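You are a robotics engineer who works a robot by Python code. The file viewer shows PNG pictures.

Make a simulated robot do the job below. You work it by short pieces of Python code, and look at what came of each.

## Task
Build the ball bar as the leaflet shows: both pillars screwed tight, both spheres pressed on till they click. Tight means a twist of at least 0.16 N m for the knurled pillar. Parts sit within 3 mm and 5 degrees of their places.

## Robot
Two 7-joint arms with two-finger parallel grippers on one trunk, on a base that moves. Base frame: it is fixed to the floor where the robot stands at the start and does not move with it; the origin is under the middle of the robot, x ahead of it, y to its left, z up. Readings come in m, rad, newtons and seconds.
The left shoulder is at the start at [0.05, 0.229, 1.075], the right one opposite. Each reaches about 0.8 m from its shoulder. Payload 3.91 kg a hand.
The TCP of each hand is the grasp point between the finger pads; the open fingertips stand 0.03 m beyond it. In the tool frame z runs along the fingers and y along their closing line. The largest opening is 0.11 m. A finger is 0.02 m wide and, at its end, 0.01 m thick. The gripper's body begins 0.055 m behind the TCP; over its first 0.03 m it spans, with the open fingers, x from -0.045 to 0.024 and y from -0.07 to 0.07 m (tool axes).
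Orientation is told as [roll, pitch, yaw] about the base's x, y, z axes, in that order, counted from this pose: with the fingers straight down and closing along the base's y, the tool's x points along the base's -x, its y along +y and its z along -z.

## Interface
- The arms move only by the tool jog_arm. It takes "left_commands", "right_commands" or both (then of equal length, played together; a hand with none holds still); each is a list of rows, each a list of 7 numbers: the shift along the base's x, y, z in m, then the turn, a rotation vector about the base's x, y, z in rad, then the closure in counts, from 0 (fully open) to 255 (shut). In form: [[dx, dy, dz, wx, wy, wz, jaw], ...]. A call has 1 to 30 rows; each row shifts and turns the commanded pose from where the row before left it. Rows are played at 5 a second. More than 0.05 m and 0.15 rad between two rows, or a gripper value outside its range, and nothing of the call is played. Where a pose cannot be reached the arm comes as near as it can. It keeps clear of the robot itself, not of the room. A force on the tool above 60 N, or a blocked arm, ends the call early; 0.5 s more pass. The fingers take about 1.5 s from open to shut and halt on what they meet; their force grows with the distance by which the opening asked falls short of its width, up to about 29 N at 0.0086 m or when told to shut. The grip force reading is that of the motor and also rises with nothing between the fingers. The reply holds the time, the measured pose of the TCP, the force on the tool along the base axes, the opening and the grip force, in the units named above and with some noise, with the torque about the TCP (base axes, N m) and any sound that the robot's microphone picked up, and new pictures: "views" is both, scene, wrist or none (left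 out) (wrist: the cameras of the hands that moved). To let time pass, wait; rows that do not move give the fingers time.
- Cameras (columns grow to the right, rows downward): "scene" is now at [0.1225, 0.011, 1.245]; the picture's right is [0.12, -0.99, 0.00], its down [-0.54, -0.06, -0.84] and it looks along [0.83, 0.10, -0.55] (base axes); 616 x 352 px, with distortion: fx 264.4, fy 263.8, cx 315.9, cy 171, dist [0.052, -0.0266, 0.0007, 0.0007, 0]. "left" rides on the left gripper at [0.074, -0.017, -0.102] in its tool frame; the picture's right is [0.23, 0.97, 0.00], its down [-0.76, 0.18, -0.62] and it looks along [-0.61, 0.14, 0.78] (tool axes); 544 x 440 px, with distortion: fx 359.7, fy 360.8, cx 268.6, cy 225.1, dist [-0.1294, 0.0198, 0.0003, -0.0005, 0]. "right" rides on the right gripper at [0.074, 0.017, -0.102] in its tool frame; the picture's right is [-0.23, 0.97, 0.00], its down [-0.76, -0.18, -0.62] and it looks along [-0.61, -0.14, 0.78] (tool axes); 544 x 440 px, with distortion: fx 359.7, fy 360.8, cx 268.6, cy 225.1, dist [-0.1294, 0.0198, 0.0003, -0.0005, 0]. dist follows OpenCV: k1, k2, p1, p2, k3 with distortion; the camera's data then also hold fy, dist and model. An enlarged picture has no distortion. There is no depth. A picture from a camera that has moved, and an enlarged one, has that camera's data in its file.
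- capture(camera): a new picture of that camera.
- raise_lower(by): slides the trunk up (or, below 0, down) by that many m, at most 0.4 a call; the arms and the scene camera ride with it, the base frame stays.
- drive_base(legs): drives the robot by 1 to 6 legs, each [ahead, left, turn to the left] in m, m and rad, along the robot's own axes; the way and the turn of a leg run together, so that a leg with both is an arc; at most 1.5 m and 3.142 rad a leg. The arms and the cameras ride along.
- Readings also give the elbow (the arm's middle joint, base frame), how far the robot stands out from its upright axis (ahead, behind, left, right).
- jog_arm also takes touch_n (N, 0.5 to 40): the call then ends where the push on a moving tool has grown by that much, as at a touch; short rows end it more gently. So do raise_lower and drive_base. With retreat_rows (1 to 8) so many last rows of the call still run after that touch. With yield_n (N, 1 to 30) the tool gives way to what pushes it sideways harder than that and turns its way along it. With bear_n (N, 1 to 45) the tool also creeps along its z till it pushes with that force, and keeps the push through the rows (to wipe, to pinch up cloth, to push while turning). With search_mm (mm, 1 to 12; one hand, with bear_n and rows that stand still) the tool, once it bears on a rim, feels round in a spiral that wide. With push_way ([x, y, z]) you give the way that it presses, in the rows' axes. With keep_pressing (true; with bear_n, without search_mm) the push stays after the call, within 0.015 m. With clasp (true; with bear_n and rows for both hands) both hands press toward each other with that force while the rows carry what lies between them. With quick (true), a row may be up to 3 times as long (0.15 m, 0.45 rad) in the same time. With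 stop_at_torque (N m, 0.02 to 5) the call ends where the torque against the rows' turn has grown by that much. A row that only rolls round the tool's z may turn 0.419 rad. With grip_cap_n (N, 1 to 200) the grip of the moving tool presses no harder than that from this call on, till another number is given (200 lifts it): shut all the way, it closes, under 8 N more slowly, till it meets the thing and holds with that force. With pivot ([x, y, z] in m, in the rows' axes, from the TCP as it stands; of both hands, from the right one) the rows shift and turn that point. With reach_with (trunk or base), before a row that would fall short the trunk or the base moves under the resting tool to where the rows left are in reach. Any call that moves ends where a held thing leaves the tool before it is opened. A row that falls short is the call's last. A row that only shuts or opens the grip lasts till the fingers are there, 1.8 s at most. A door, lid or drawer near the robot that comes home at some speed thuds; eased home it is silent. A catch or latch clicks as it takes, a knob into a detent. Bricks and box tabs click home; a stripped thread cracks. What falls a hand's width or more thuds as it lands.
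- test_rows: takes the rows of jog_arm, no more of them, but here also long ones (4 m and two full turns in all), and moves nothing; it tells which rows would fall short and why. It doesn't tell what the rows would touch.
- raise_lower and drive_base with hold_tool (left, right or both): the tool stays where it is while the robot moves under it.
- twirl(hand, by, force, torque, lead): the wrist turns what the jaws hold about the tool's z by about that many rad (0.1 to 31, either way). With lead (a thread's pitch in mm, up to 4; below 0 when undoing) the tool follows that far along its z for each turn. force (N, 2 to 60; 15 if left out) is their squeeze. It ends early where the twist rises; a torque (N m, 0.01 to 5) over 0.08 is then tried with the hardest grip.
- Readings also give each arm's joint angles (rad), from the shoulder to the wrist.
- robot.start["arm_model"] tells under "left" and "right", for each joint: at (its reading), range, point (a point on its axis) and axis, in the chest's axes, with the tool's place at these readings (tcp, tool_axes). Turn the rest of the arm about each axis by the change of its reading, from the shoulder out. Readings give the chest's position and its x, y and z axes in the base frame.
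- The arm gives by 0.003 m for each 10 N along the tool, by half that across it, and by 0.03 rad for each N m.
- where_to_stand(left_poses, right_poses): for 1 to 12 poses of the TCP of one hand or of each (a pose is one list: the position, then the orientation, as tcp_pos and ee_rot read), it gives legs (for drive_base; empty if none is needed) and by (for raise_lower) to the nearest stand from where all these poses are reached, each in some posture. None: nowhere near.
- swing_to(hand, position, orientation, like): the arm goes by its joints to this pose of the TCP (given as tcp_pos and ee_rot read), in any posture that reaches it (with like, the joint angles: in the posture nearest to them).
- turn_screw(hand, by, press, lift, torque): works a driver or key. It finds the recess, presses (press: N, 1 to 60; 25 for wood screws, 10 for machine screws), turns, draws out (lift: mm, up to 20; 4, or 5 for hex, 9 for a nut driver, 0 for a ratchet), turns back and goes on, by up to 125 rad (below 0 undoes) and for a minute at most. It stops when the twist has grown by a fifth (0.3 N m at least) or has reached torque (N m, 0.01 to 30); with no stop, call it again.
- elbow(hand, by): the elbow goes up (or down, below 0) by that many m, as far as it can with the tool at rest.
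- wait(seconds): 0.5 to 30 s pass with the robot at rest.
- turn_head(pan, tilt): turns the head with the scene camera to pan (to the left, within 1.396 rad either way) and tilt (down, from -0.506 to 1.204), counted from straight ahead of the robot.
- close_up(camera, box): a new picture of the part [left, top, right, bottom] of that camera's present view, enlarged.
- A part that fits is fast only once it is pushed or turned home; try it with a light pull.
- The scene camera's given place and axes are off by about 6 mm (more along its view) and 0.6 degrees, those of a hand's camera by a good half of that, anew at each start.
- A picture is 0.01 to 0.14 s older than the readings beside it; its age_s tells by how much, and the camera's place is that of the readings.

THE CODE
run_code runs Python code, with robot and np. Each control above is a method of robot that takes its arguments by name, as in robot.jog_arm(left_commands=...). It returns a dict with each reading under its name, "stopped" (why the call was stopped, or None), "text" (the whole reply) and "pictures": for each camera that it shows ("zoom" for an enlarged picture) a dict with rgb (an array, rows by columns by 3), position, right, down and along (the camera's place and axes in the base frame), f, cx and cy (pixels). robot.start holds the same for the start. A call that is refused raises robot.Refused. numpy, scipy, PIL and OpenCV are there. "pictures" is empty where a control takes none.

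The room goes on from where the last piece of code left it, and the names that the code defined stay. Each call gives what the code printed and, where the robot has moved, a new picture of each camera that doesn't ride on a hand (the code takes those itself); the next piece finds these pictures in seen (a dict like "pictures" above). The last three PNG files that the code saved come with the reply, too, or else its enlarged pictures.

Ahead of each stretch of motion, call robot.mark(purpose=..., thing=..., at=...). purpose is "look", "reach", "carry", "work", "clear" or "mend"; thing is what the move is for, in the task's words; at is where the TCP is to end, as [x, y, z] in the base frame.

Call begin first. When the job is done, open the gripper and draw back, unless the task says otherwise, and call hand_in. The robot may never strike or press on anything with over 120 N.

Request:
begin()

```text
The code runs in /workdir/runs/start0.
time_s: 0.0
left_tcp_pos: [0.493, 0.1623, 1.1521]
left_ee_rot: [-0.002, -0.001, 0.001]
left_ft_force: [-0.4, 0.0, 0.0]
left_torque: [0.04, -0.03, 0.01]
left_gripper_width: 0.1102
left_gripper_force: 0.0
left_joint angles: [2.129, 0.476, -1.602, 1.232, -1.161, 1.939, -2.316]
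left_elbow: [0.2924, 0.3518, 1.2283]
right_tcp_pos: [0.3148, -0.4754, 1.1041]
right_ee_rot: [0.002, 0.0, -0.001]
right_ft_force: [0.2, 0.3, 0.1]
right_torque: [0.02, 0.01, 0.01]
right_gripper_width: 0.1101
right_gripper_force: 0.1
right_joint angles: [2.484, -0.209, 1.806, 1.749, 0.691, 1.45, 1.772]
right_elbow: [0.2419, -0.1833, 1.3178]
trunk travel left (down, up): [-0.295, 0.208]
robot x, y, heading: [0.0006, -0.0016, 0.001]
stands out: [0.541, 0.295, 0.417, 0.545]
chest position: [0.0008, -0.0004, 1.0758]
chest axes: [[1.0, 0.0, 0.0], [0.0, 1.0, 0.0], [0.0, 0.0, 1.0]]
head pan, tilt: [0.119, 0.579]
at 0 s; pictures: scene
```

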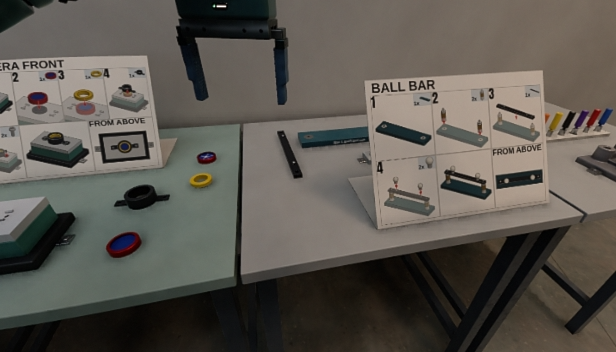

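```python
from PIL import Image
import json
def save(p,name):
    Image.fromarray(p['rgb']).save(name)
print(robot.start.keys())
print(robot.start['arm_model'])
r=robot.close_up(camera='scene',box=[355,60,560,240]); save(r['pictures']['zoom'],'a.png')
print({k:v for k,v in r['pictures']['zoom'].items() if k!='rgb'}, r['pictures']['zoom']['rgb'].shape)
r=robot.close_up(camera='scene',box=[255,105,405,200]); save(r['pictures']['zoom'],'b.png')
r=robot.capture(camera='right'); save(r['pictures']['right'],'c.png')
print({k:v for k,v in r['pictures']['right'].items() if k!='rgb'})
```

```text
dict_keys(['stopped', 'text', 'time_s', 'left_tcp_pos', 'left_ee_rot', 'left_ft_force', 'left_torque', 'left_gripper_width', 'left_gripper_force', 'left_joint angles', 'left_elbow', 'right_tcp_pos', 'right_ee_rot', 'right_ft_force', 'right_torque', 'right_gripper_width', 'right_gripper_force', 'right_joint angles', 'right_elbow', 'trunk travel left (down, up)', 'robot x, y, heading', 'stands out', 'chest position', 'chest axes', 'head pan, tilt', 'pictures', 'arm_model'])
{'left': {'at': [2.12983, 0.4763, -1.60239, 1.23185, -1.16047, 1.93819, -2.31518], 'range': [[-1.15192, 2.96706], [-0.40143, 2.56563], [-2.56563, 2.56563], [0.03491, 2.51327], [-2.86234, 2.86234], [-2.00713, 2.00713], [-3.00197, 3.00197]], 'point': [[0.05, 0.1646, 0.0], [0.05, 0.229, 0.0], [0.1201, 0.2716, 0.0438], [0.2917, 0.3534, 0.1504], [0.3639, 0.3021, 0.1925], [0.493, 0.1623, 0.2661], [0.4931, 0.1623, 0.2111]], 'axis': [[0.0, -1.0, 0.0], [-0.5303, 0.0, 0.8478], [-0.7534, -0.4584, -0.4713], [0.5178, 0.0281, -0.855], [-0.6327, 0.6853, -0.3606], [0.7346, 0.6785, 0.0007], [-0.0015, 0.0007, 1.0]], 'slides': [False, False, False, False, False, False, False], 'tcp': [0.4933, 0.1622, 0.0761], 'tool_axes': [[-1.0, -0.0013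, -0.0015], [-0.0013, 1.0, -0.0007], [0.0015, -0.0007, -1.0]]}, 'right': {'at': [2.4843, -0.20944, 1.80711, 1.74899, 0.6908, 1.44985, 1.77168], 'range': [[-1.15192, 2.96706], [-0.40143, 2.56563], [-2.56563, 2.56563], [0.03491, 2.51327], [-2.86234, 2.86234], [-2.00713, 2.00713], [-3.00197, 3.00197]], 'point': [[0.05, -0.1646, 0.0], [0.05, -0.229, 0.0], [0.1056, -0.2097, 0.072], [0.2414, -0.1836, 0.2404], [0.2733, -0.2763, 0.2441], [0.3137, -0.4747, 0.2195], [0.3137, -0.4747, 0.1645]], 'axis': [[0.0, -1.0, 0.0], [0.7916, 0.0, -0.611], [0.5976, 0.2078, 0.7744], [0.7399, 0.2291, -0.6325], [0.1981, -0.9727, -0.1206], [0.9799, 0.1995, -0.0001], [-0.0001, 0.0, -1.0]], 'slides': [False, False, False, False, False, False, False], 'tcp': [0.3137, -0.4747, 0.0295], 'tool_axes': [[-1.0, 0.0, 0.0001], [0.0, 1.0, 0.0], [-0.0001, 0.0, -1.0]]}}
{'position': array([0.1225, 0.011 , 1.245 ]), 'right': array([ 0.1178, -0.993 ,  0.    ]), 'down': array([-0.5442, -0.0645, -0.8364]), 'along': array([ 0.8306,  0.0985, -0.5481]), 'f': 521.0, 'cx': 35.4, 'cy': 217.3, 'age_s': 0.052} (353, 616, 3)
{'position': array([ 0.2418, -0.4569,  1.207 ]), 'right': array([ 2.275e-01,  9.737e-01, -3.000e-04]), 'down': array([ 0.7618, -0.1777,  0.6229]), 'along': array([ 0.6065, -0.142 , -0.7823]), 'f': 359.7, 'cx': 268.6, 'cy': 225.1, 'fy': 360.8, 'dist': array([-0.1294,  0.0198,  0.0003, -0.0005,  0.    ]), 'model': 'radial', 'age_s': 0.022}
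at 0 s; pictures: a.png, b.png, c.png
```

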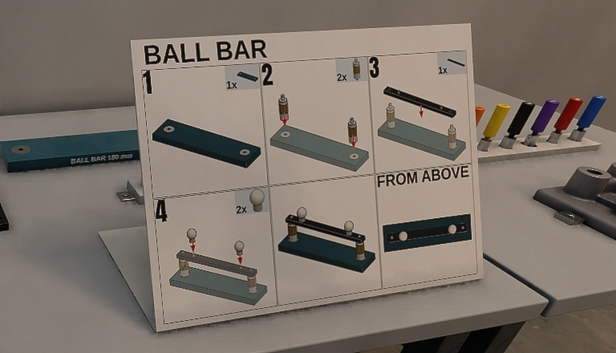

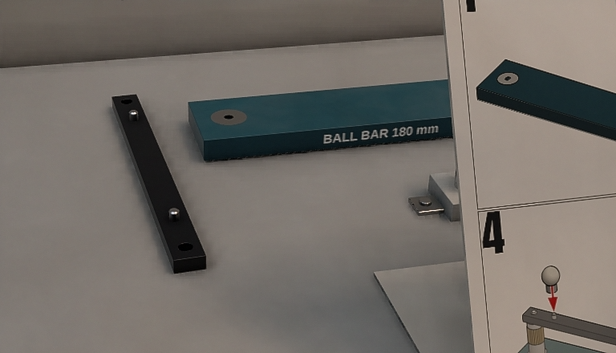

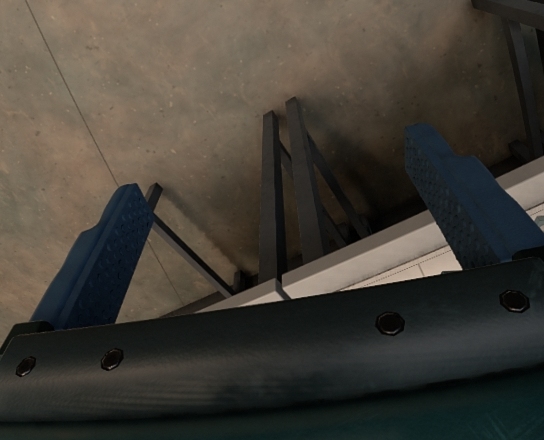

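```python
r=robot.close_up(camera='scene',box=[368,85,493,160]); save(r['pictures']['zoom'],'a.png')
r=robot.close_up(camera='scene',box=[372,150,497,225]); save(r['pictures']['zoom'],'b.png')
r1=robot.close_up(camera='scene',box=[465,85,570,150]); 
r2=robot.close_up(camera='scene',box=[465,145,570,210]); 
Image.fromarray(np.vstack([r1['pictures']['zoom']['rgb'],r2['pictures']['zoom']['rgb']])).save('c.png')
```

```text
at 0 s; pictures: a.png, b.png, c.png
```

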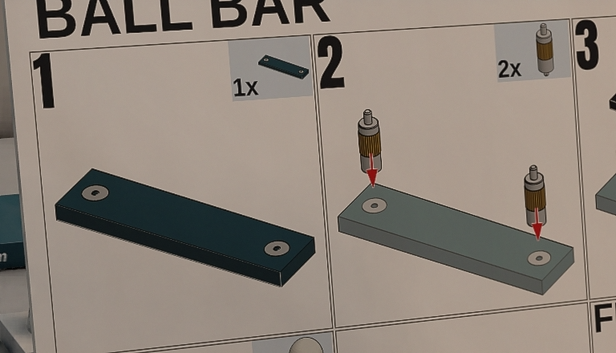

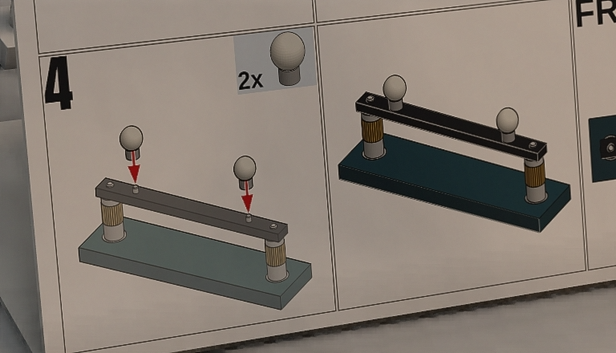

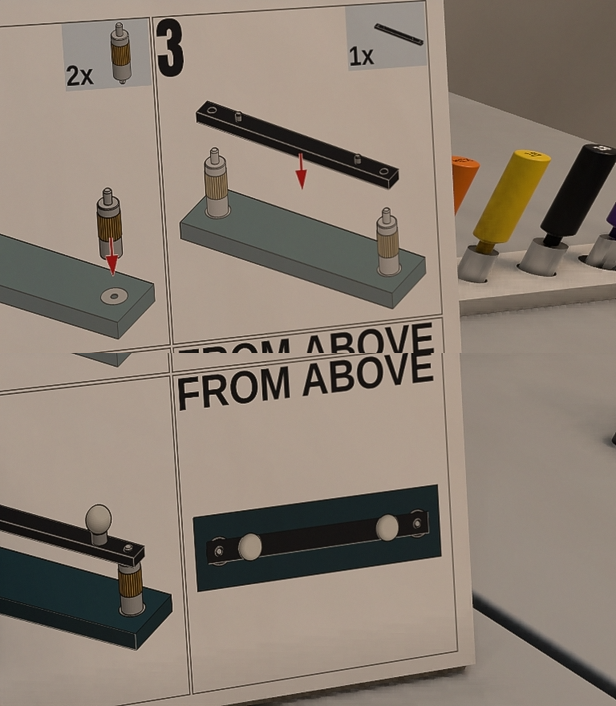

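```python
r=robot.capture(camera='left'); save(r['pictures']['left'],'a.png'); L0=r['pictures']['left']
print({k:v for k,v in L0.items() if k!='rgb'})
S0=robot.capture(camera='scene')['pictures']['scene']
print({k:v for k,v in S0.items() if k!='rgb'})
Image.fromarray(S0['rgb']).resize((1232,704),Image.LANCZOS).save('b.png')
```

```text
{'position': array([0.4194, 0.1449, 1.2516]), 'right': array([-0.2277,  0.9738, -0.0018]), 'down': array([0.7611, 0.1791, 0.6234]), 'along': array([ 0.6074,  0.1405, -0.7819]), 'f': 359.7, 'cx': 268.6, 'cy': 225.1, 'fy': 360.8, 'dist': array([-0.1294,  0.0198,  0.0003, -0.0005,  0.    ]), 'model': 'radial', 'age_s': 0.041}
{'position': array([0.1225, 0.011 , 1.245 ]), 'right': array([ 0.1178, -0.993 ,  0.    ]), 'down': array([-0.5442, -0.0645, -0.8364]), 'along': array([ 0.8306,  0.0985, -0.5481]), 'f': 264.4, 'cx': 315.9, 'cy': 171.0, 'fy': 263.8, 'dist': array([ 0.052 , -0.0266,  0.0007,  0.0007,  0.    ]), 'model': 'radial', 'age_s': 0.052}
at 0 s; pictures: a.png, b.png
```

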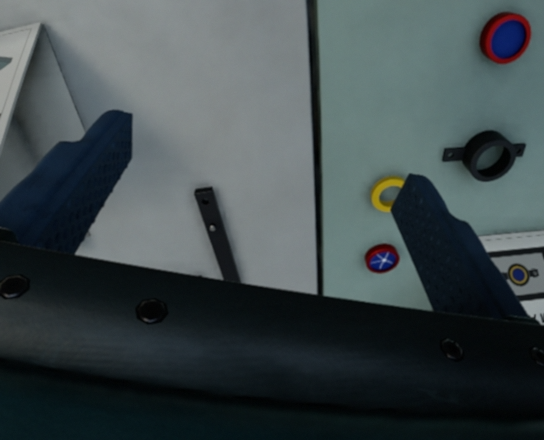

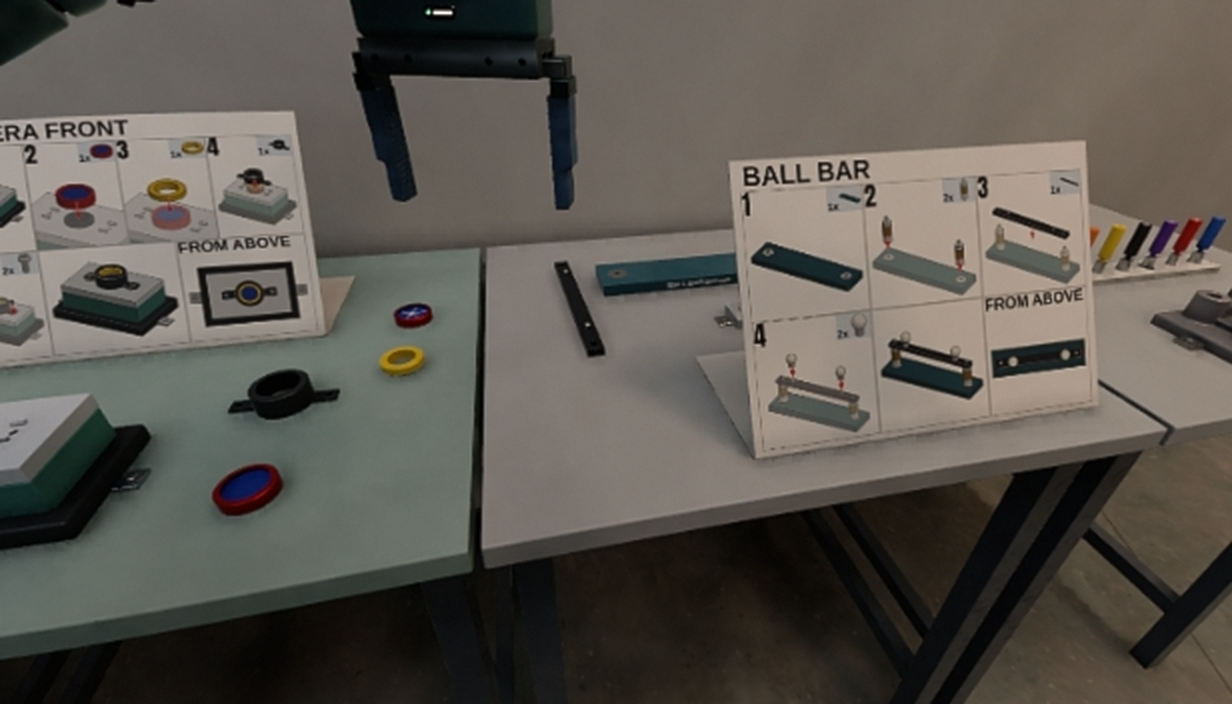

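```python
import cv2
def ray(p,u,v):
    fx=p['f']; fy=p.get('fy',fx)
    if 'dist' in p and p['dist'] is not None:
        K=np.array([[fx,0,p['cx']],[0,fy,p['cy']],[0,0,1.]])
        x,y=cv2.undistortPointsIter(np.array([[[u,v]]],float),K,np.array(p['dist'],float),None,None,(3,100,1e-9))[0,0]
    else:
        x=(u-p['cx'])/fx; y=(v-p['cy'])/fy
    d=np.array(p['right'])*x+np.array(p['down'])*y+np.array(p['along'])
    return np.array(p['position']),d/np.linalg.norm(d)
def onz(p,u,v,z):
    o,d=ray(p,u,v); return o+d*(z-o[2])/d[2]
def tri(*rs):
    A=np.zeros((3,3));b=np.zeros(3)
    for o,d in rs:
        M=np.eye(3)-np.outer(d,d);A+=M;b+=M@o
    x=np.linalg.solve(A,b)
    return x,[np.linalg.norm(np.cross(x-o,d)) for o,d in rs]
def proj(p,X):
    X=np.atleast_2d(X)-np.array(p['position'])
    z=X@np.array(p['along']);x=X@np.array(p['right'])/z;y=X@np.array(p['down'])/z
    if 'dist' in p and p['dist'] is not None:
        k1,k2,p1,p2,k3=p['dist'];r2=x*x+y*y;k=1+k1*r2+k2*r2**2+k3*r2**3
        x,y=x*k+2*p1*x*y+p2*(r2+2*x*x),y*k+p1*(r2+2*y*y)+2*p2*x*y
    return np.c_[p['f']*x+p['cx'],p.get('fy',p['f'])*y+p['cy']]
np.set_printoptions(precision=4,suppress=True,linewidth=150)
for a,b in [((587/2,324/2),(212,228)),((413/2,312/2),(383,259)),((247/2,484/2),(508,38)),((281/2,381/2),(490,157))]:
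    print(tri(ray(S0,*a),ray(L0,*b)))
```

```text
(array([0.739 , 0.1427, 0.8659]), [np.float64(0.004307996198955916), np.float64(0.00430799619895609)])
(array([0.7476, 0.4018, 0.86  ]), [np.float64(0.0012302240115001858), np.float64(0.0012302240115001464)])
(array([0.4196, 0.4001, 0.8666]), [np.float64(6.589389779823327e-05), np.float64(6.589389779829648e-05)])
(array([0.5419, 0.4444, 0.8872]), [np.float64(0.0019992720301840986), np.float64(0.0019992720301842473)])
at 0 s; pictures: none, as the robot has not moved
```

```python
zt=0.85
for n,(u,v) in dict(tabFL=(483,549),tabFR=(1166,429),tabBL=(487,247),tabBR=(1098,206),leafBL=(756,459),leafBR=(1098,406),foot=(696,356),barN=(596,355),barF=(561,265),baseL=(604,296),holder=(718,322),gFR=(473,553),gFL=(0,640),leaf2R=(326,334),leaf2foot=(355,277)).items():
    print(n,onz(S0,u/2,v/2,zt))
print(onz(L0,42,22,zt),onz(L0,88,140,zt))
for z in [1.0,1.03,1.05,1.08]:
    print(z,onz(S0,729/2,160/2,z),onz(S0,1085/2,141/2,z))
```

```text
tabFL [0.388  0.1695 0.85  ]
tabFR [ 0.6204 -0.5034  0.85  ]
tabBL [1.0115 0.3888 0.85  ]
tabBR [ 1.3739 -0.8535  0.85  ]
leafBL [ 0.5206 -0.0686  0.85  ]
leafBR [ 0.6526 -0.4547  0.85  ]
foot [ 0.6977 -0.0054  0.85  ]
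barN [0.6846 0.125  0.85  ]
barF [0.9512 0.234  0.85  ]
baseL [0.8472 0.1409 0.85  ]
holder [ 0.7882 -0.0354  0.85  ]
gFR [0.3834 0.1764 0.85  ]
gFL [0.2733 0.493  0.85  ]
leaf2R [0.6918 0.5027 0.85  ]
leaf2foot [0.8628 0.5603 0.85  ]
[ 0.5193 -0.0785  0.85  ] [ 0.6512 -0.0326  0.85  ]
1.0 [ 1.0955 -0.0457  1.    ] [ 1.2926 -0.7199  1.    ]
1.03 [ 0.9764 -0.0388  1.03  ] [ 1.1493 -0.6304  1.03  ]
1.05 [ 0.897  -0.0342  1.05  ] [ 1.0538 -0.5708  1.05  ]
1.08 [ 0.7778 -0.0272  1.08  ] [ 0.9105 -0.4813  1.08  ]
at 0 s; pictures: none, as the robot has not moved
```

```python
th=np.radians(19.1)
U=np.array([np.cos(th),np.sin(th),0]);V=np.array([-np.sin(th),np.cos(th),0]);O=np.array([0.388,0.1695,0])
def T(u,v,z): return O+u*U+v*V+np.array([0,0,z])
def Ti(p): 
    p=np.array(p)-O; return np.array([p@U,p@V,p[2]])
h1=onz(S0,617/2,273/2,0.872);print(h1,Ti(h1))
def P(u,v,z,yaw=0,pitch=0): return list(T(u,v,z))+[0,pitch,th+yaw]
for kw in [dict(left_poses=[P(.47,-.21,.93)]),dict(left_poses=[P(.47,-.21,.93),P(.47,-.45,.93),P(.32,-.4,.93)]),dict(right_poses=[P(.47,-.21,.93),P(.47,-.45,.93),P(.32,-.4,.93)]),dict(left_poses=[P(.47,-.21,.93),P(.41,-.13,.88)],right_poses=[P(.47,-.45,.93),P(.32,-.4,.93)])]:
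    r=robot.where_to_stand(**kw);print(r['text'])
r=robot.close_up(camera='scene',box=[180,200,616,352]); save(r['pictures']['zoom'],'a.png')
im=np.clip((r['pictures']['zoom']['rgb']/255.)**0.5*255,0,255).astype(np.uint8);Image.fromarray(im).resize((1232,706)).save('a.png');Z=r['pictures']['zoom']
```

```text
[0.8862 0.1255 0.872 ] [ 0.4564 -0.2046  0.872 ]
legs: [[0.3, -0.225, 0.0], [0.0, 0.0, -0.524]]
by: 0.0
legs: [[0.3, -0.225, 0.0], [0.0, 0.0, -0.524]]
by: 0.0
legs: [[0.3, -0.225, 0.0], [0.0, 0.0, 1.571]]
by: 0.0
legs: None
by: None
at 0 s; pictures: scene, a.png
```

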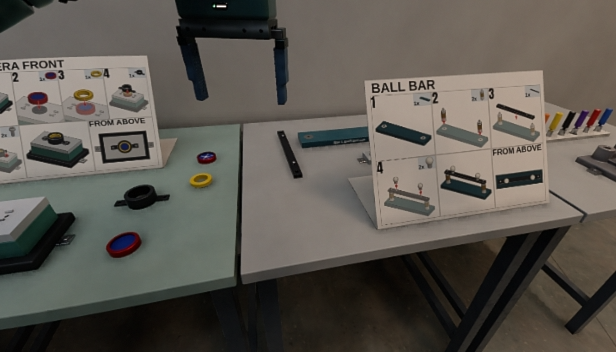

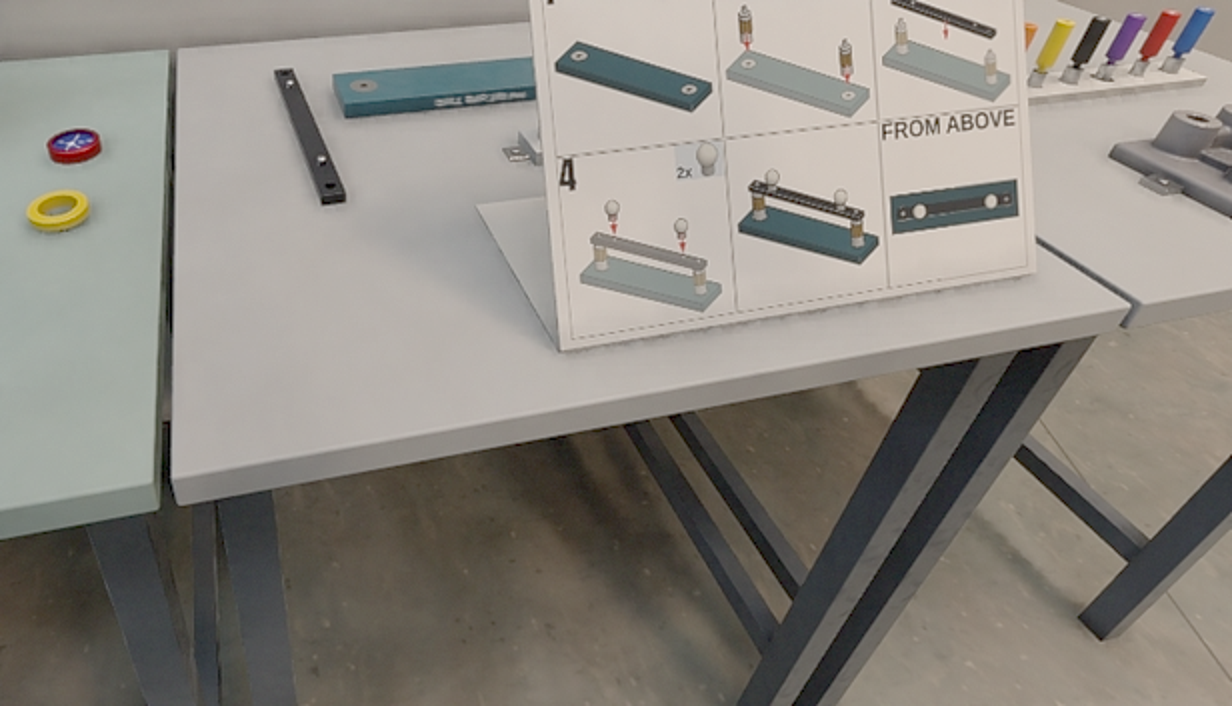

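```python
ZL0=robot.close_up(camera='scene',box=[355,60,560,240])['pictures']['zoom']
robot.mark(purpose='reach',thing='pillars behind the leaflet',at=[0.493,0.162,1.35])
r=robot.raise_lower(by=0.2);print(r['text'])
S1=robot.capture(camera='scene')['pictures']['scene']
print({k:v for k,v in S1.items() if k!='rgb'})
Image.fromarray(S1['rgb']).resize((1232,704),Image.LANCZOS).save('b.png')
L1=robot.capture(camera='left')['pictures']['left'];save(L1,'a.png')
R1=robot.capture(camera='right')['pictures']['right'];save(R1,'c.png')
```

```text
time_s: 2.9
left_tcp_pos: [0.494, 0.1627, 1.3512]
left_ee_rot: [-0.002, 0.001, 0.001]
left_ft_force: [0.1, 0.0, -0.4]
left_torque: [-0.02, 0.02, 0.02]
left_gripper_width: 0.1102
left_gripper_force: 0.1
left_joint angles: [2.131, 0.476, -1.607, 1.232, -1.157, 1.936, -2.316]
left_elbow: [0.2911, 0.3541, 1.4261]
right_tcp_pos: [0.3131, -0.4756, 1.3037]
right_ee_rot: [0.004, 0.0, -0.001]
right_ft_force: [0.4, -0.3, -0.7]
right_torque: [-0.01, -0.01, 0.0]
right_gripper_width: 0.1101
right_gripper_force: 0.2
right_joint angles: [2.484, -0.209, 1.806, 1.751, 0.691, 1.45, 1.772]
right_elbow: [0.2407, -0.1838, 1.5156]
trunk travel left (down, up): [-0.495, 0.008]
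robot x, y, heading: [0.0006, -0.0016, 0.001]
stands out: [0.542, 0.295, 0.417, 0.545]
chest position: [0.0006, -0.0008, 1.2756]
chest axes: [[1.0, 0.0, -0.0002], [0.0, 1.0, 0.0], [0.0002, 0.0, 1.0]]
head pan, tilt: [0.119, 0.579]
{'position': array([0.1227, 0.011 , 1.4447]), 'right': array([ 0.1178, -0.993 , -0.0001]), 'down': array([-0.5444, -0.0645, -0.8364]), 'along': array([ 0.8305,  0.0985, -0.5482]), 'f': 264.4, 'cx': 315.9, 'cy': 171.0, 'fy': 263.8, 'dist': array([ 0.052 , -0.0266,  0.0007,  0.0007,  0.    ]), 'model': 'radial', 'age_s': 0.025}
at 3 s; pictures: scene, b.png, a.png, c.png
```

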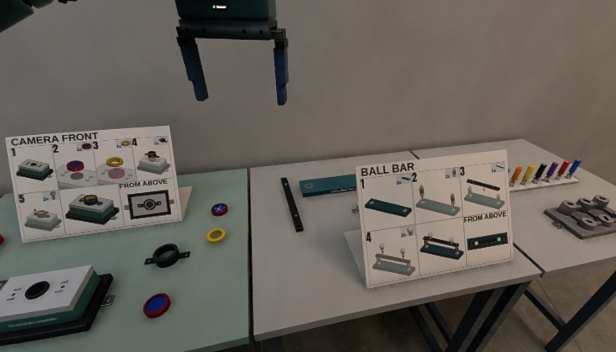

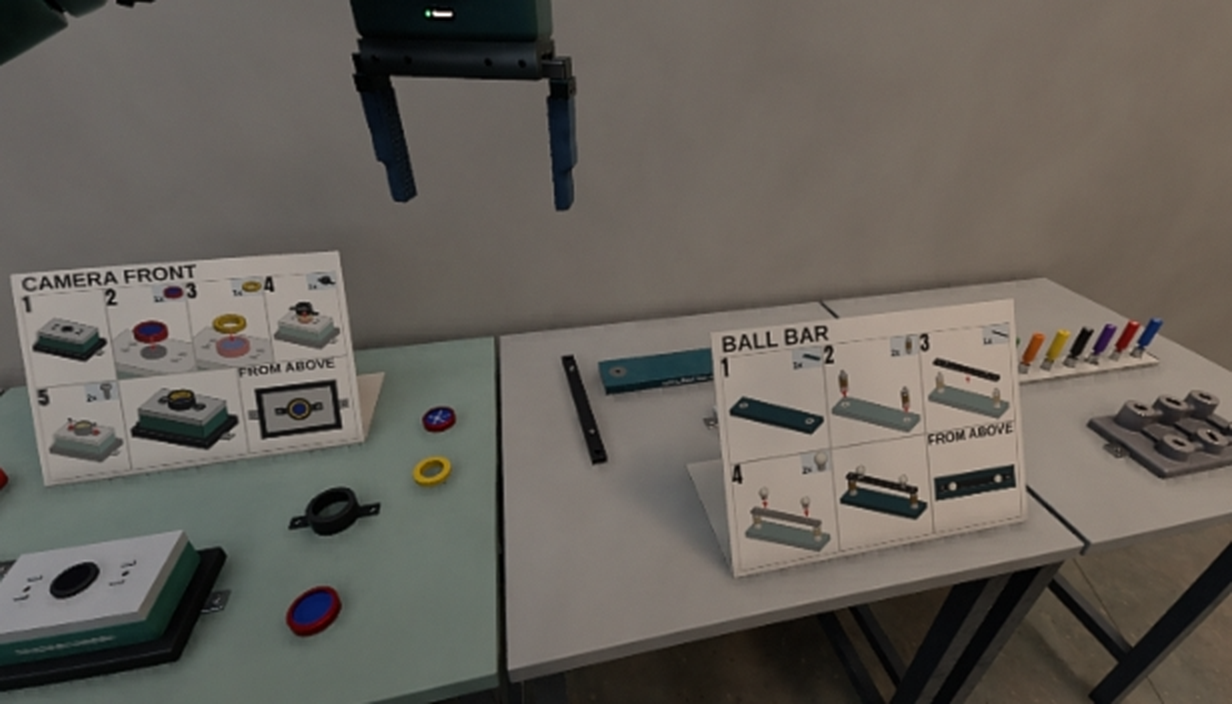

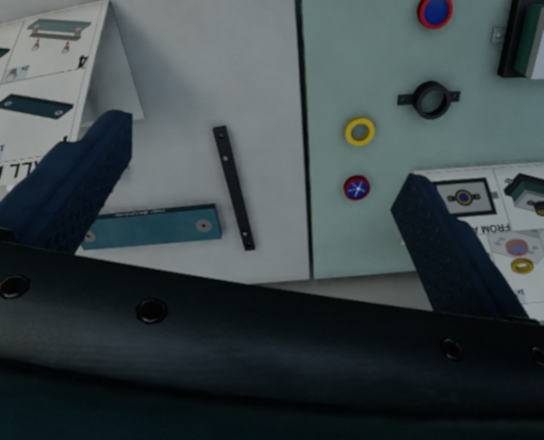

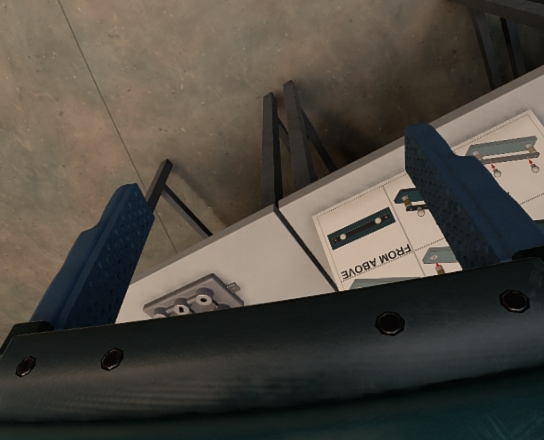

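```python
for n,a,b in [('TL',(729,160),(711,332)),('TR',(1085,141),(1013,298)),('BL',(756,459),(735,576)),('BR',(1098,406),(1027,521)),('FL',(483,549),(508,671)),('FR',(1166,429),(1084,545)),('h1',(617,273),(618,371))]:
    x,e=tri(ray(S0,a[0]/2,a[1]/2),ray(S1,b[0]/2,b[1]/2));print(n,x,Ti(x),e)
for n,uv in dict(legR=(291,82),legR2=(269,93),legL=(488,90),legL2=(510,78)).items():
    print(n,Ti(onz(R1,*uv,0)))
for n,uv in dict(h1=(204,226),h2=(87,237),barN=(220,127),barF=(250,250)).items():
    print(n,Ti(onz(L1,*uv,0.872 if n[0]=='h' else 0.86)))
r=robot.close_up(camera='left',box=[0,90,270,280]); save(r['pictures']['zoom'],'a.png')
```

```text
TL [ 0.6649 -0.0202  1.1084] [ 0.1996 -0.2699  1.1084] [np.float64(0.00040345404831957645), np.float64(0.0004034540483195586)]
TR [ 0.8084 -0.4169  1.1014] [ 0.2053 -0.6917  1.1014] [np.float64(0.0004341530114099917), np.float64(0.0004341530114100343)]
BL [ 0.5249 -0.0689  0.8458] [ 0.0514 -0.2701  0.8458] [np.float64(0.0005409373614457688), np.float64(0.0005409373614457554)]
BR [ 0.6552 -0.457   0.848 ] [ 0.0475 -0.6795  0.848 ] [np.float64(3.165731589767036e-05), np.float64(3.16573158974765e-05)]
FL [0.387  0.1708 0.8503] [-0.0005  0.0016  0.8503] [np.float64(0.0016696373270831055), np.float64(0.0016696373270831725)]
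FR [ 0.6315 -0.516   0.8408] [ 0.0058 -0.7274  0.8408] [np.float64(0.0007556259130859477), np.float64(0.0007556259130857331)]
h1 [0.9016 0.1284 0.8644] [ 0.4719 -0.2069  0.8644] [np.float64(0.000605067610917855), np.float64(0.0006050676109178883)]
legR [ 0.0533 -0.6909  0.    ]
legR2 [ 0.0451 -0.7859  0.    ]
legL [ 0.4848 -0.0096  0.    ]
legL2 [0.4809 0.0879 0.    ]
h1 [ 0.4714 -0.2158  0.872 ]
h2 [ 0.4757 -0.4831  0.872 ]
barN [ 0.2655 -0.1452  0.86  ]
barF [ 0.5583 -0.1315  0.86  ]
at 3 s; pictures: a.png
```

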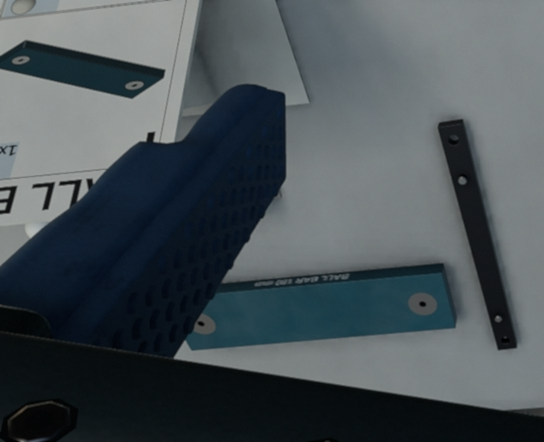

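```python
robot.mark(purpose='look',thing='room for the base at the table',at=[0.494,0.163,1.351])
r=robot.turn_head(pan=0.119,tilt=1.2);S2=r['pictures']['scene']
print({k:v for k,v in S2.items() if k!='rgb'})
def gam(im,g=0.6): return np.clip((im/255.)**g*255,0,255).astype(np.uint8)
Image.fromarray(gam(S2['rgb'])).resize((1232,704),Image.LANCZOS).save('b.png')
```

```text
{'position': array([0.0872, 0.0068, 1.3961]), 'right': array([ 0.1178, -0.993 ,  0.    ]), 'down': array([-0.9246, -0.1097, -0.3649]), 'along': array([ 0.3623,  0.043 , -0.9311]), 'f': 264.4, 'cx': 315.9, 'cy': 171.0, 'fy': 263.8, 'dist': array([ 0.052 , -0.0266,  0.0007,  0.0007,  0.    ]), 'model': 'radial', 'age_s': 0.028}
at 4 s; pictures: scene, b.png
```

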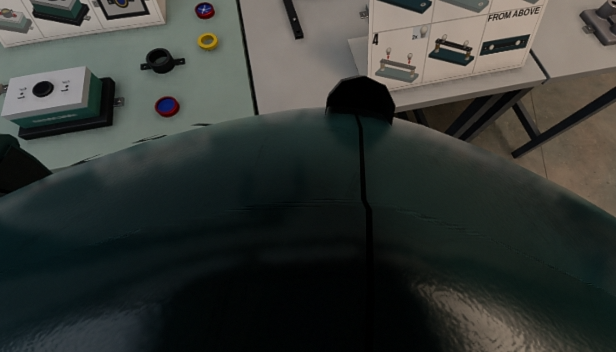

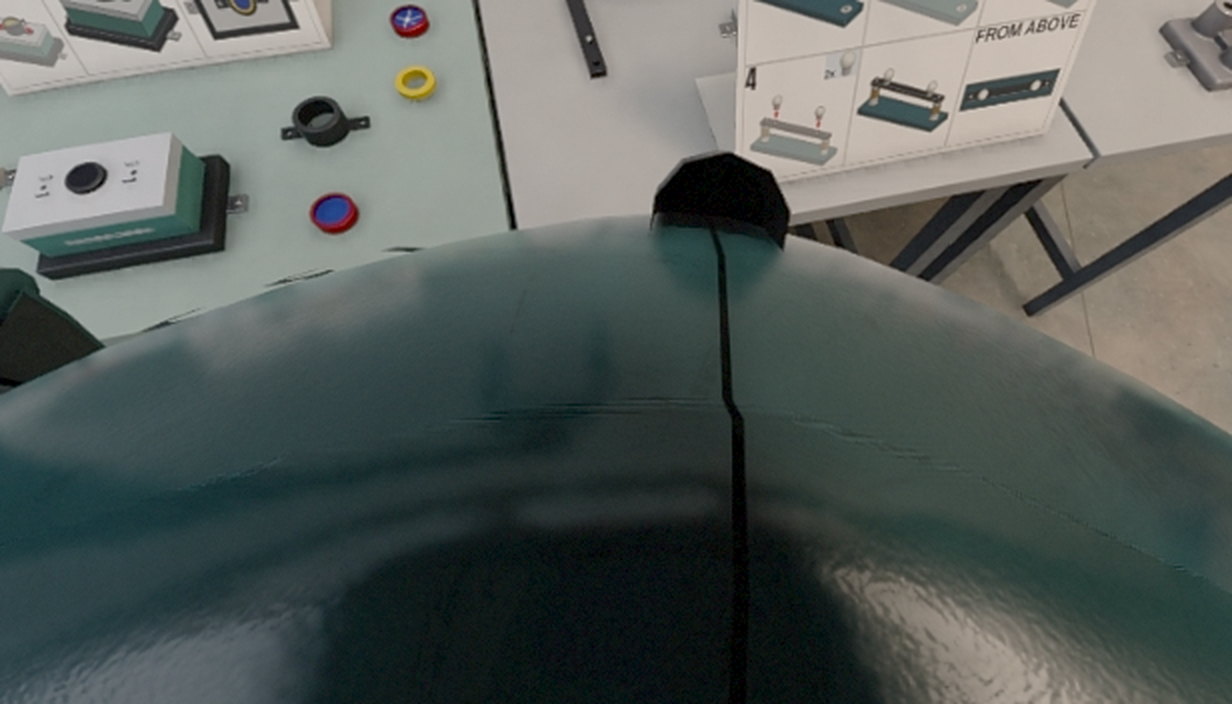

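```python
for u in [0.3,0.4,0.45,0.5,0.55,0.6,0.65,0.7,0.8]:
  for v in [-0.2,-0.48]:
    r=robot.where_to_stand(left_poses=[P(u,v,.93,yaw=-0.7)])
    lg=r['legs']
    print(u,v,lg,r['by'], Ti([lg[0][0],lg[0][1],0]) if lg else None)
```

```text
0.3 -0.2 [[0.225, -0.15, 0.0]] 0.0 [-0.2586 -0.2486  0.    ]
0.3 -0.48 [[0.3, -0.225, 0.0], [0.0, 0.0, -0.262]] 0.0 [-0.2122 -0.344   0.    ]
0.4 -0.2 [[0.3, -0.225, 0.0], [0.0, 0.0, -0.262]] 0.0 [-0.2122 -0.344   0.    ]
0.4 -0.48 [[0.3, -0.225, 0.0], [0.0, 0.0, -0.524]] -0.1 [-0.2122 -0.344   0.    ]
0.45 -0.2 [[0.3, -0.225, 0.0], [0.0, 0.0, -0.524]] 0.0 [-0.2122 -0.344   0.    ]
0.45 -0.48 [[0.3, -0.225, 0.0], [0.0, 0.0, -1.047]] 0.0 [-0.2122 -0.344   0.    ]
0.5 -0.2 [[0.3, -0.225, 0.0], [0.0, 0.0, -0.524]] -0.1 [-0.2122 -0.344   0.    ]
0.5 -0.48 [[0.3, -0.225, 0.0], [0.0, 0.0, -1.047]] -0.1 [-0.2122 -0.344   0.    ]
0.55 -0.2 [[0.3, -0.225, 0.0], [0.0, 0.0, -0.524]] -0.1 [-0.2122 -0.344   0.    ]
0.55 -0.48 [[0.375, -0.3, 0.0], [0.0, 0.0, -1.047]] -0.3 [-0.1659 -0.4394  0.    ]
0.6 -0.2 None None None
0.6 -0.48 [[0.375, -0.3, 0.0], [0.0, 0.0, -1.047]] -0.3 [-0.1659 -0.4394  0.    ]
0.65 -0.2 None None None
0.65 -0.48 None None None
0.7 -0.2 None None None
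0.7 -0.48 None None None
0.8 -0.2 None None None
0.8 -0.48 None None None
at 4 s; pictures: scene
```

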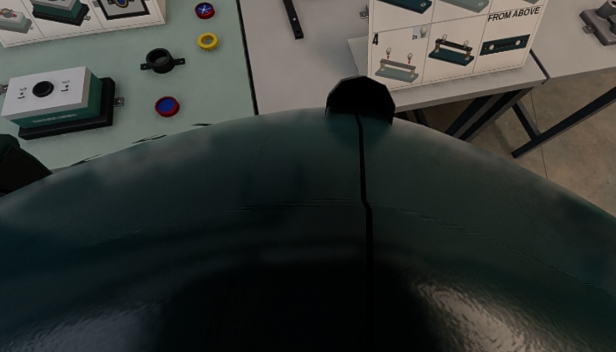

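```python
from scipy.spatial.transform import Rotation as Rot
from scipy.optimize import least_squares
AM=robot.start['arm_model']
def fk(q,hand='left'):
    m=AM[hand];R=np.eye(3);t=np.zeros(3);pts=[]
    for i in range(7):
        a=np.array(m['axis'][i]);a=a/np.linalg.norm(a);p=np.array(m['point'][i])
        pts.append(R@p+t)
        Ri=cv2.Rodrigues(a*(q[i]-m['at'][i]))[0];ti=p-Ri@p
        t=R@ti+t;R=R@Ri
    return R@np.array(m['tcp'])+t,R@np.array(m['tool_axes']).T,np.array(pts)
R0=np.diag([-1.,1,-1])
def Rof(rpy): return Rot.from_euler('xyz',rpy).as_matrix()@R0
def Rz(a): return Rot.from_euler('z',a).as_matrix()
def ik(pos,R,chest,head,q0,hand='left',w=1e-3):
    Rc=Rz(head);p=Rc.T@(np.array(pos)-chest);Rt=Rc.T@R
    lo,hi=np.array(AM[hand]['range']).T
    def f(q):
        x,Rq,_=fk(q,hand)
        return np.r_[x-p,0.3*cv2.Rodrigues(Rq@Rt.T)[0].ravel(),w*(q-q0)]
    s=least_squares(f,np.clip(q0,lo+1e-3,hi-1e-3),bounds=(lo,hi))
    x,Rq,pts=fk(s.x,hand)
    return s.x,np.linalg.norm(s.fun[:6]),pts@Rc.T+chest
def leafdist(p):
    t=Ti(p);a=np.array([0.05,0.848]);b=np.array([0.203,1.107])
    s=np.clip((t[[0,2]]-a)@(b-a)/((b-a)@(b-a)),0,1);d=t[[0,2]]-a-s*(b-a)
    dv=t[1]-np.clip(t[1],-0.69,-0.27)
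    return np.sqrt(d@d+dv*dv)
def armclear(pts):
    return min(leafdist(a+(b-a)*s) for a,b in [(pts[1],pts[3]),(pts[3],pts[5])] for s in np.linspace(0,1,12))
q0=np.array(AM['left']['at'])
for (su,sv,hd) in [(-0.21,-0.36,-30),(-0.21,-0.39,-30),(-0.21,-0.37,-38)]:
  print(su,sv,hd)
  for yaw in [-np.pi/2,-0.8]:
    q=q0
    for n,(u,v,z) in dict(hold1=(.33,-.36,.92),hold2=(.33,-.5,.90),h1=(.472,-.21,.93),h2=(.476,-.48,.93),bar=(.41,-.138,.88)).items():
        q,e,pts=ik(T(u,v,z),Rof([0,0,th+(yaw if n!='bar' else 0)]),T(su,sv,1.275),np.radians(hd),q)
        print('  ',round(yaw,2),n,q.round(2),round(e,4),Ti(pts[3]).round(3),round(armclear(pts),3))
```

```text
-0.21 -0.36 -30
   -1.57 hold1 [ 1.89  1.25 -2.57  1.97 -1.87  0.92 -3.  ] 0.0342 [ 0.287 -0.14   1.293] 0.095
   -1.57 hold2 [ 1.72  0.8  -2.44  1.66 -1.57  0.81 -3.  ] 0.02 [ 0.304 -0.278  1.294] 0.106
   -1.57 h1 [ 1.75  1.43 -2.57  1.71 -2.18  0.77 -3.  ] 0.1462 [ 0.263 -0.09   1.268] 0.141
   -1.57 h2 [ 1.82  0.83 -2.57  1.51 -1.63  0.74 -3.  ] 0.1005 [ 0.304 -0.266  1.312] 0.162
   -1.57 bar [ 1.74  1.74 -2.4   1.49 -1.55  0.91 -2.53] 0.0 [ 0.204 -0.018  1.254] 0.222
   -0.8 hold1 [ 1.55  1.38 -2.1   1.89 -1.77  1.05 -2.52] 0.0 [ 0.273 -0.108  1.263] 0.12
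   -0.8 hold2 [ 1.46  0.93 -2.02  1.58 -1.65  1.04 -2.39] 0.0 [ 0.305 -0.243  1.244] 0.123
   -0.8 h1 [ 2.03  1.55 -2.57  1.52 -1.64  1.03 -3.  ] 0.0438 [ 0.245 -0.063  1.268] 0.201
   -0.8 h2 [ 1.56  0.81 -2.19  0.99 -1.2   1.05 -3.  ] 0.0 [ 0.305 -0.277  1.262] 0.159
   -0.8 bar [ 1.46  1.71 -2.18  1.49 -1.48  0.85 -2.54] 0.0 [ 0.212 -0.025  1.266] 0.222
-0.21 -0.39 -30
   -1.57 hold1 [ 1.88  1.34 -2.57  2.01 -1.95  0.95 -3.  ] 0.0436 [ 0.276 -0.144  1.284] 0.088
   -1.57 hold2 [ 1.81  0.84 -2.57  1.72 -1.58  0.74 -3.  ] 0.0188 [ 0.304 -0.294  1.309] 0.107
   -1.57 h1 [ 1.7   1.48 -2.57  1.68 -2.25  0.7  -3.  ] 0.1553 [ 0.255 -0.107  1.263] 0.133
   -1.57 h2 [ 1.83  0.9  -2.57  1.56 -1.69  0.75 -3.  ] 0.1003 [ 0.304 -0.272  1.31 ] 0.162
   -1.57 bar [ 1.73  1.79 -2.38  1.45 -1.52  0.92 -2.63] 0.0 [ 0.192 -0.038  1.252] 0.213
   -0.8 hold1 [ 1.57  1.47 -2.13  1.92 -1.79  1.05 -2.58] 0.0 [ 0.258 -0.112  1.264] 0.116
   -0.8 hold2 [ 1.48  1.01 -2.06  1.66 -1.68  1.02 -2.4 ] 0.0 [ 0.304 -0.247  1.25 ] 0.123
   -0.8 h1 [-0.14  1.69 -0.53  1.56 -1.57  0.89 -3.  ] 0.0533 [ 0.243 -0.091  1.298] 0.194
   -0.8 h2 [ 0.95  0.92 -1.02  1.08 -1.91  1.44 -3.  ] 0.0 [ 0.286 -0.252  1.166] 0.086
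   -0.8 bar [ 0.68  1.71 -1.58  1.45 -1.27  0.72 -2.68] 0.0 [ 0.221 -0.064  1.292] 0.215
-0.21 -0.37 -38
   -1.57 hold1 [-0.84  2.34 -0.39  2.02 -1.57  0.16 -3.  ] 0.0133 [ 0.292 -0.306  1.402] 0.113
   -1.57 hold2 [-1.15  2.3   0.26  1.78 -1.45  0.56 -3.  ] 0.0131 [ 0.309 -0.333  1.343] 0.113
   -1.57 h1 [-1.15  2.34 -0.8   1.39 -2.33 -0.67 -2.26] 0.0 [ 0.31  -0.324  1.346] 0.208
   -1.57 h2 [-1.15  2.57 -0.31  1.31 -2.86 -0.59 -1.45] 0.0337 [ 0.287 -0.396  1.362] 0.218
   -1.57 bar [-1.11  2.12 -0.79  1.5  -2.26 -0.49 -0.99] 0.0 [ 0.314 -0.257  1.329] 0.198
   -0.8 hold1 [ 1.59  1.66 -2.16  1.98 -1.83  1.05 -2.55] 0.0 [ 0.264 -0.11   1.264] 0.118
   -0.8 hold2 [ 1.56  1.16 -2.18  1.73 -1.68  0.97 -2.34] 0.0 [ 0.318 -0.254  1.262] 0.126
   -0.8 h1 [ 0.83  1.78 -1.53  1.6  -1.57  0.87 -3.  ] 0.0506 [ 0.251 -0.094  1.305] 0.198
   -0.8 h2 [ 1.14  1.16 -1.47  1.19 -1.62  1.24 -2.91] 0.0 [ 0.312 -0.248  1.218] 0.13
   -0.8 bar [ 1.03  1.85 -1.99  1.5  -1.24  0.66 -2.69] 0.0 [ 0.231 -0.072  1.302] 0.216
at 4 s; pictures: none, as the robot has not moved
```

```python
goal=T(-0.212,-0.375,0);hd=np.radians(-32)
robot.mark(purpose='reach',thing='pillars behind the leaflet',at=list(goal+Rz(hd)@np.array([0.494,0.163,1.351])))
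ch=goal[:2]*0.6
M=np.array([[np.sin(hd),-(1-np.cos(hd))],[1-np.cos(hd),np.sin(hd)]])/hd
d=np.linalg.solve(M,ch)
r=robot.drive_base(legs=[[d[0],d[1],hd]]);print(ch,r['robot x, y, heading'],r['stopped'])
x,y,h=r['robot x, y, heading']
if r['stopped'] is None:
    d=Rz(h).T@(goal-np.array([x,y,0]))
    r=robot.drive_base(legs=[[d[0],d[1],0]]);print(r['text'])
    x,y,h=r['robot x, y, heading'];print(Ti([x,y,0]))
    r=robot.turn_head(pan=th-h,tilt=0.75);S3=r['pictures']['scene']
    print({k:v for k,v in S3.items() if k!='rgb'})
    Image.fromarray(S3['rgb']).resize((1232,704),Image.LANCZOS).save('b.png')
    L3=robot.capture(camera='left')['pictures']['left'];save(L3,'a.png')
```

```text
[ 0.1862 -0.1525] [0.1892, -0.155, -0.553] None
time_s: 8.6
left_tcp_pos: [0.8143, -0.3732, 1.3515]
left_ee_rot: [0.002, 0.0, -0.552]
left_ft_force: [0.3, -0.5, -0.5]
left_torque: [0.02, 0.01, 0.02]
left_gripper_width: 0.1102
left_gripper_force: 0.0
left_joint angles: [2.133, 0.476, -1.607, 1.23, -1.157, 1.937, -2.316]
left_elbow: [0.7394, -0.1049, 1.4268]
right_tcp_pos: [0.3255, -0.8222, 1.3038]
right_ee_rot: [0.001, 0.0, -0.553]
right_ft_force: [-0.9, 0.4, 0.3]
right_torque: [0.01, 0.03, -0.07]
right_gripper_width: 0.1101
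right_gripper_force: 0.1
right_joint angles: [2.484, -0.209, 1.806, 1.749, 0.691, 1.45, 1.772]
right_elbow: [0.4181, -0.5353, 1.5154]
trunk travel left (down, up): [-0.495, 0.008]
robot x, y, heading: [0.31, -0.2534, -0.551]
stands out: [0.542, 0.295, 0.417, 0.545]
chest position: [0.3083, -0.2531, 1.2748]
chest axes: [[0.8508, -0.5255, -0.0008], [0.5255, 0.8508, 0.0], [0.0007, -0.0005, 1.0]]
head pan, tilt: [0.119, 1.197]
[-0.2121 -0.3741  0.    ]
{'position': array([ 0.4156, -0.24  ,  1.4293]), 'right': array([ 0.3262, -0.9453,  0.    ]), 'down': array([-0.6439, -0.2222, -0.7321]), 'along': array([ 0.6921,  0.2388, -0.6812]), 'f': 264.4, 'cx': 315.9, 'cy': 171.0, 'fy': 263.8, 'dist': array([ 0.052 , -0.0266,  0.0007,  0.0007,  0.    ]), 'model': 'radial', 'age_s': 0.029}
at 10 s; pictures: scene, b.png, a.png
```

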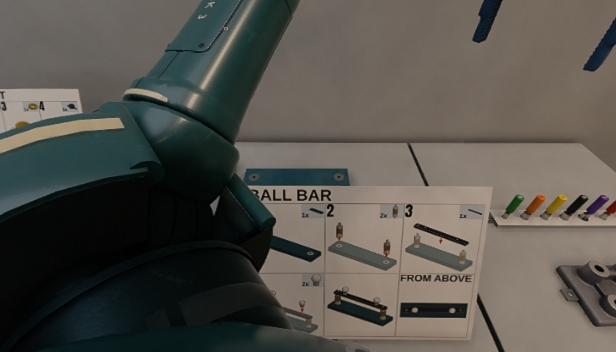

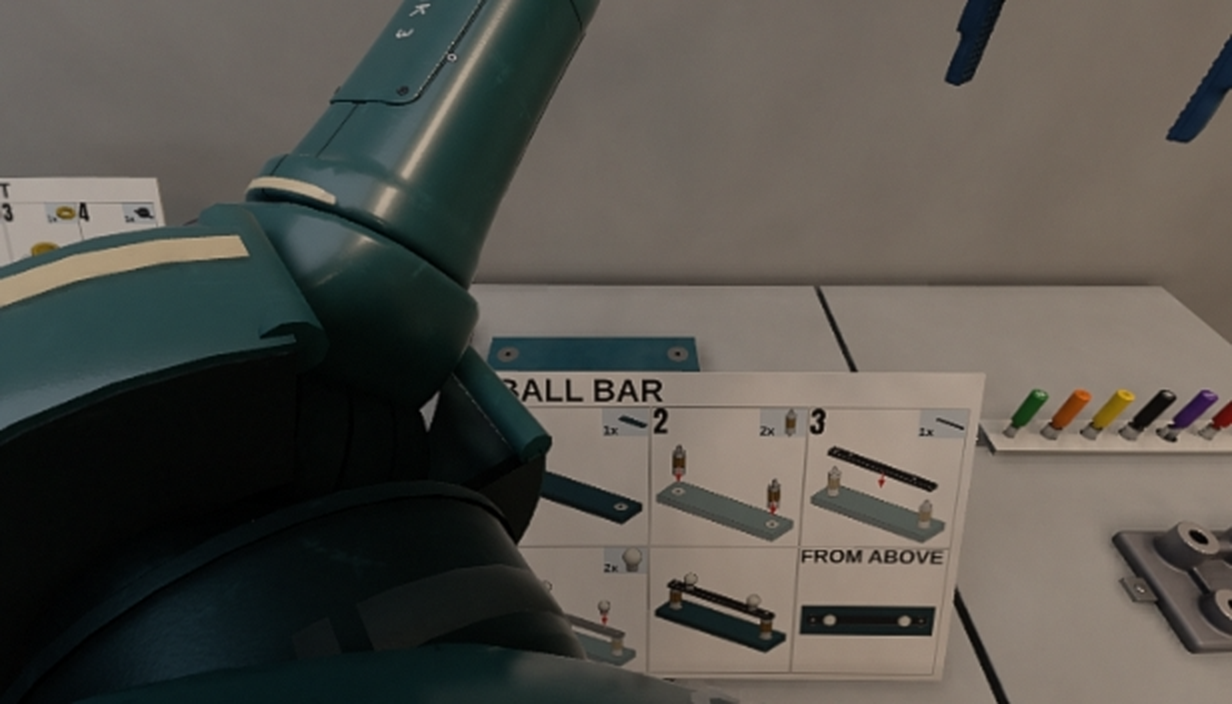

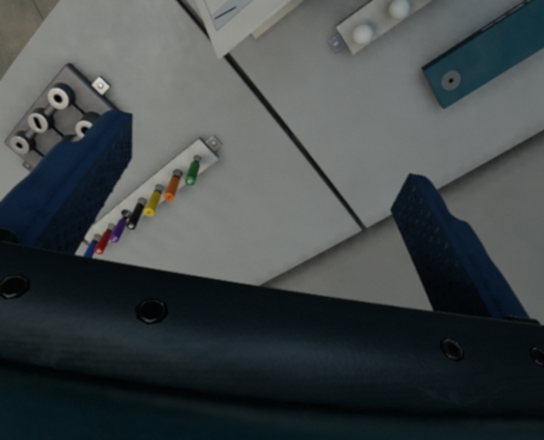

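```python
for n,uv,z in [('s1',(364,33),0.90),('s2',(399,7),0.90),('hold',(345,40),0.865),('h2',(451,80),0.868)]:
    print(n,Ti(onz(L3,*uv,z)))
for n,uv,z in [('h1',(508/2,354/2),0.868),('h2',(678/2,354/2),0.868)]:
    print(n,Ti(onz(S3,*uv,z)))
def zoom(cam,box,name=None):
    p=robot.close_up(camera=cam,box=[float(b) for b in box])['pictures']['zoom']
    if name: save(p,name)
    return p
Za=zoom('left',[310,0,490,120],'a.png')
Zb=zoom('scene',[235,145,360,215],'b.png')
```

```text
s1 [ 0.3179 -0.5545  0.9   ]
s2 [ 0.3161 -0.4962  0.9   ]
hold [ 0.3195 -0.5803  0.865 ]
h2 [ 0.4738 -0.4675  0.868 ]
h1 [ 0.4688 -0.2087  0.868 ]
h2 [ 0.4684 -0.4669  0.868 ]
at 10 s; pictures: a.png, b.png
```

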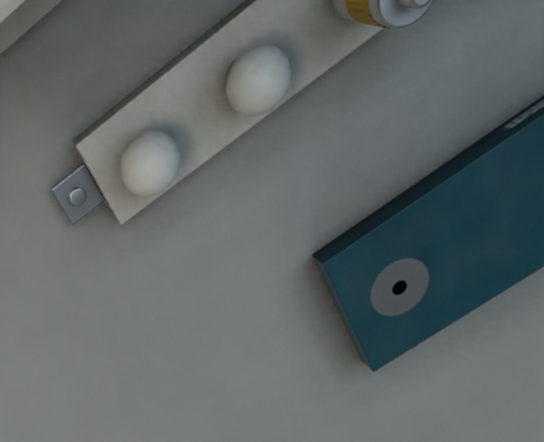

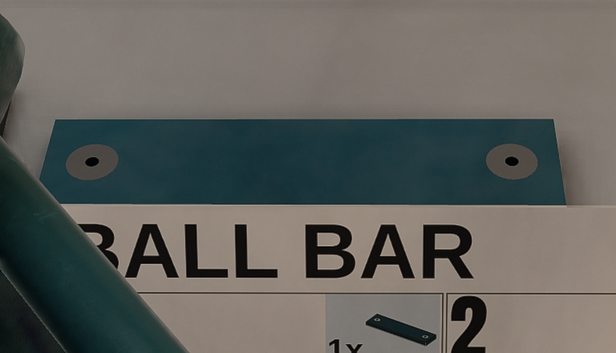

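```python
for i in range(4):
    r=robot.capture(camera='left');p=r['pictures']['left'];print(p['position'],p['along'],r.get('left_tcp_pos'),r.get('left_ee_rot'))
print(r['text'],r.keys())
```

```text
[ 0.7407 -0.3504  1.453 ] [ 0.5914 -0.1977 -0.7818] None None
[ 0.7407 -0.3504  1.453 ] [ 0.5914 -0.1977 -0.7818] None None
[ 0.7407 -0.3504  1.453 ] [ 0.5914 -0.1977 -0.7818] None None
[ 0.7407 -0.3504  1.453 ] [ 0.5914 -0.1977 -0.7818] None None
taken dict_keys(['stopped', 'text', 'taken', 'pictures'])
at 10 s; pictures: none, as the robot has not moved
```

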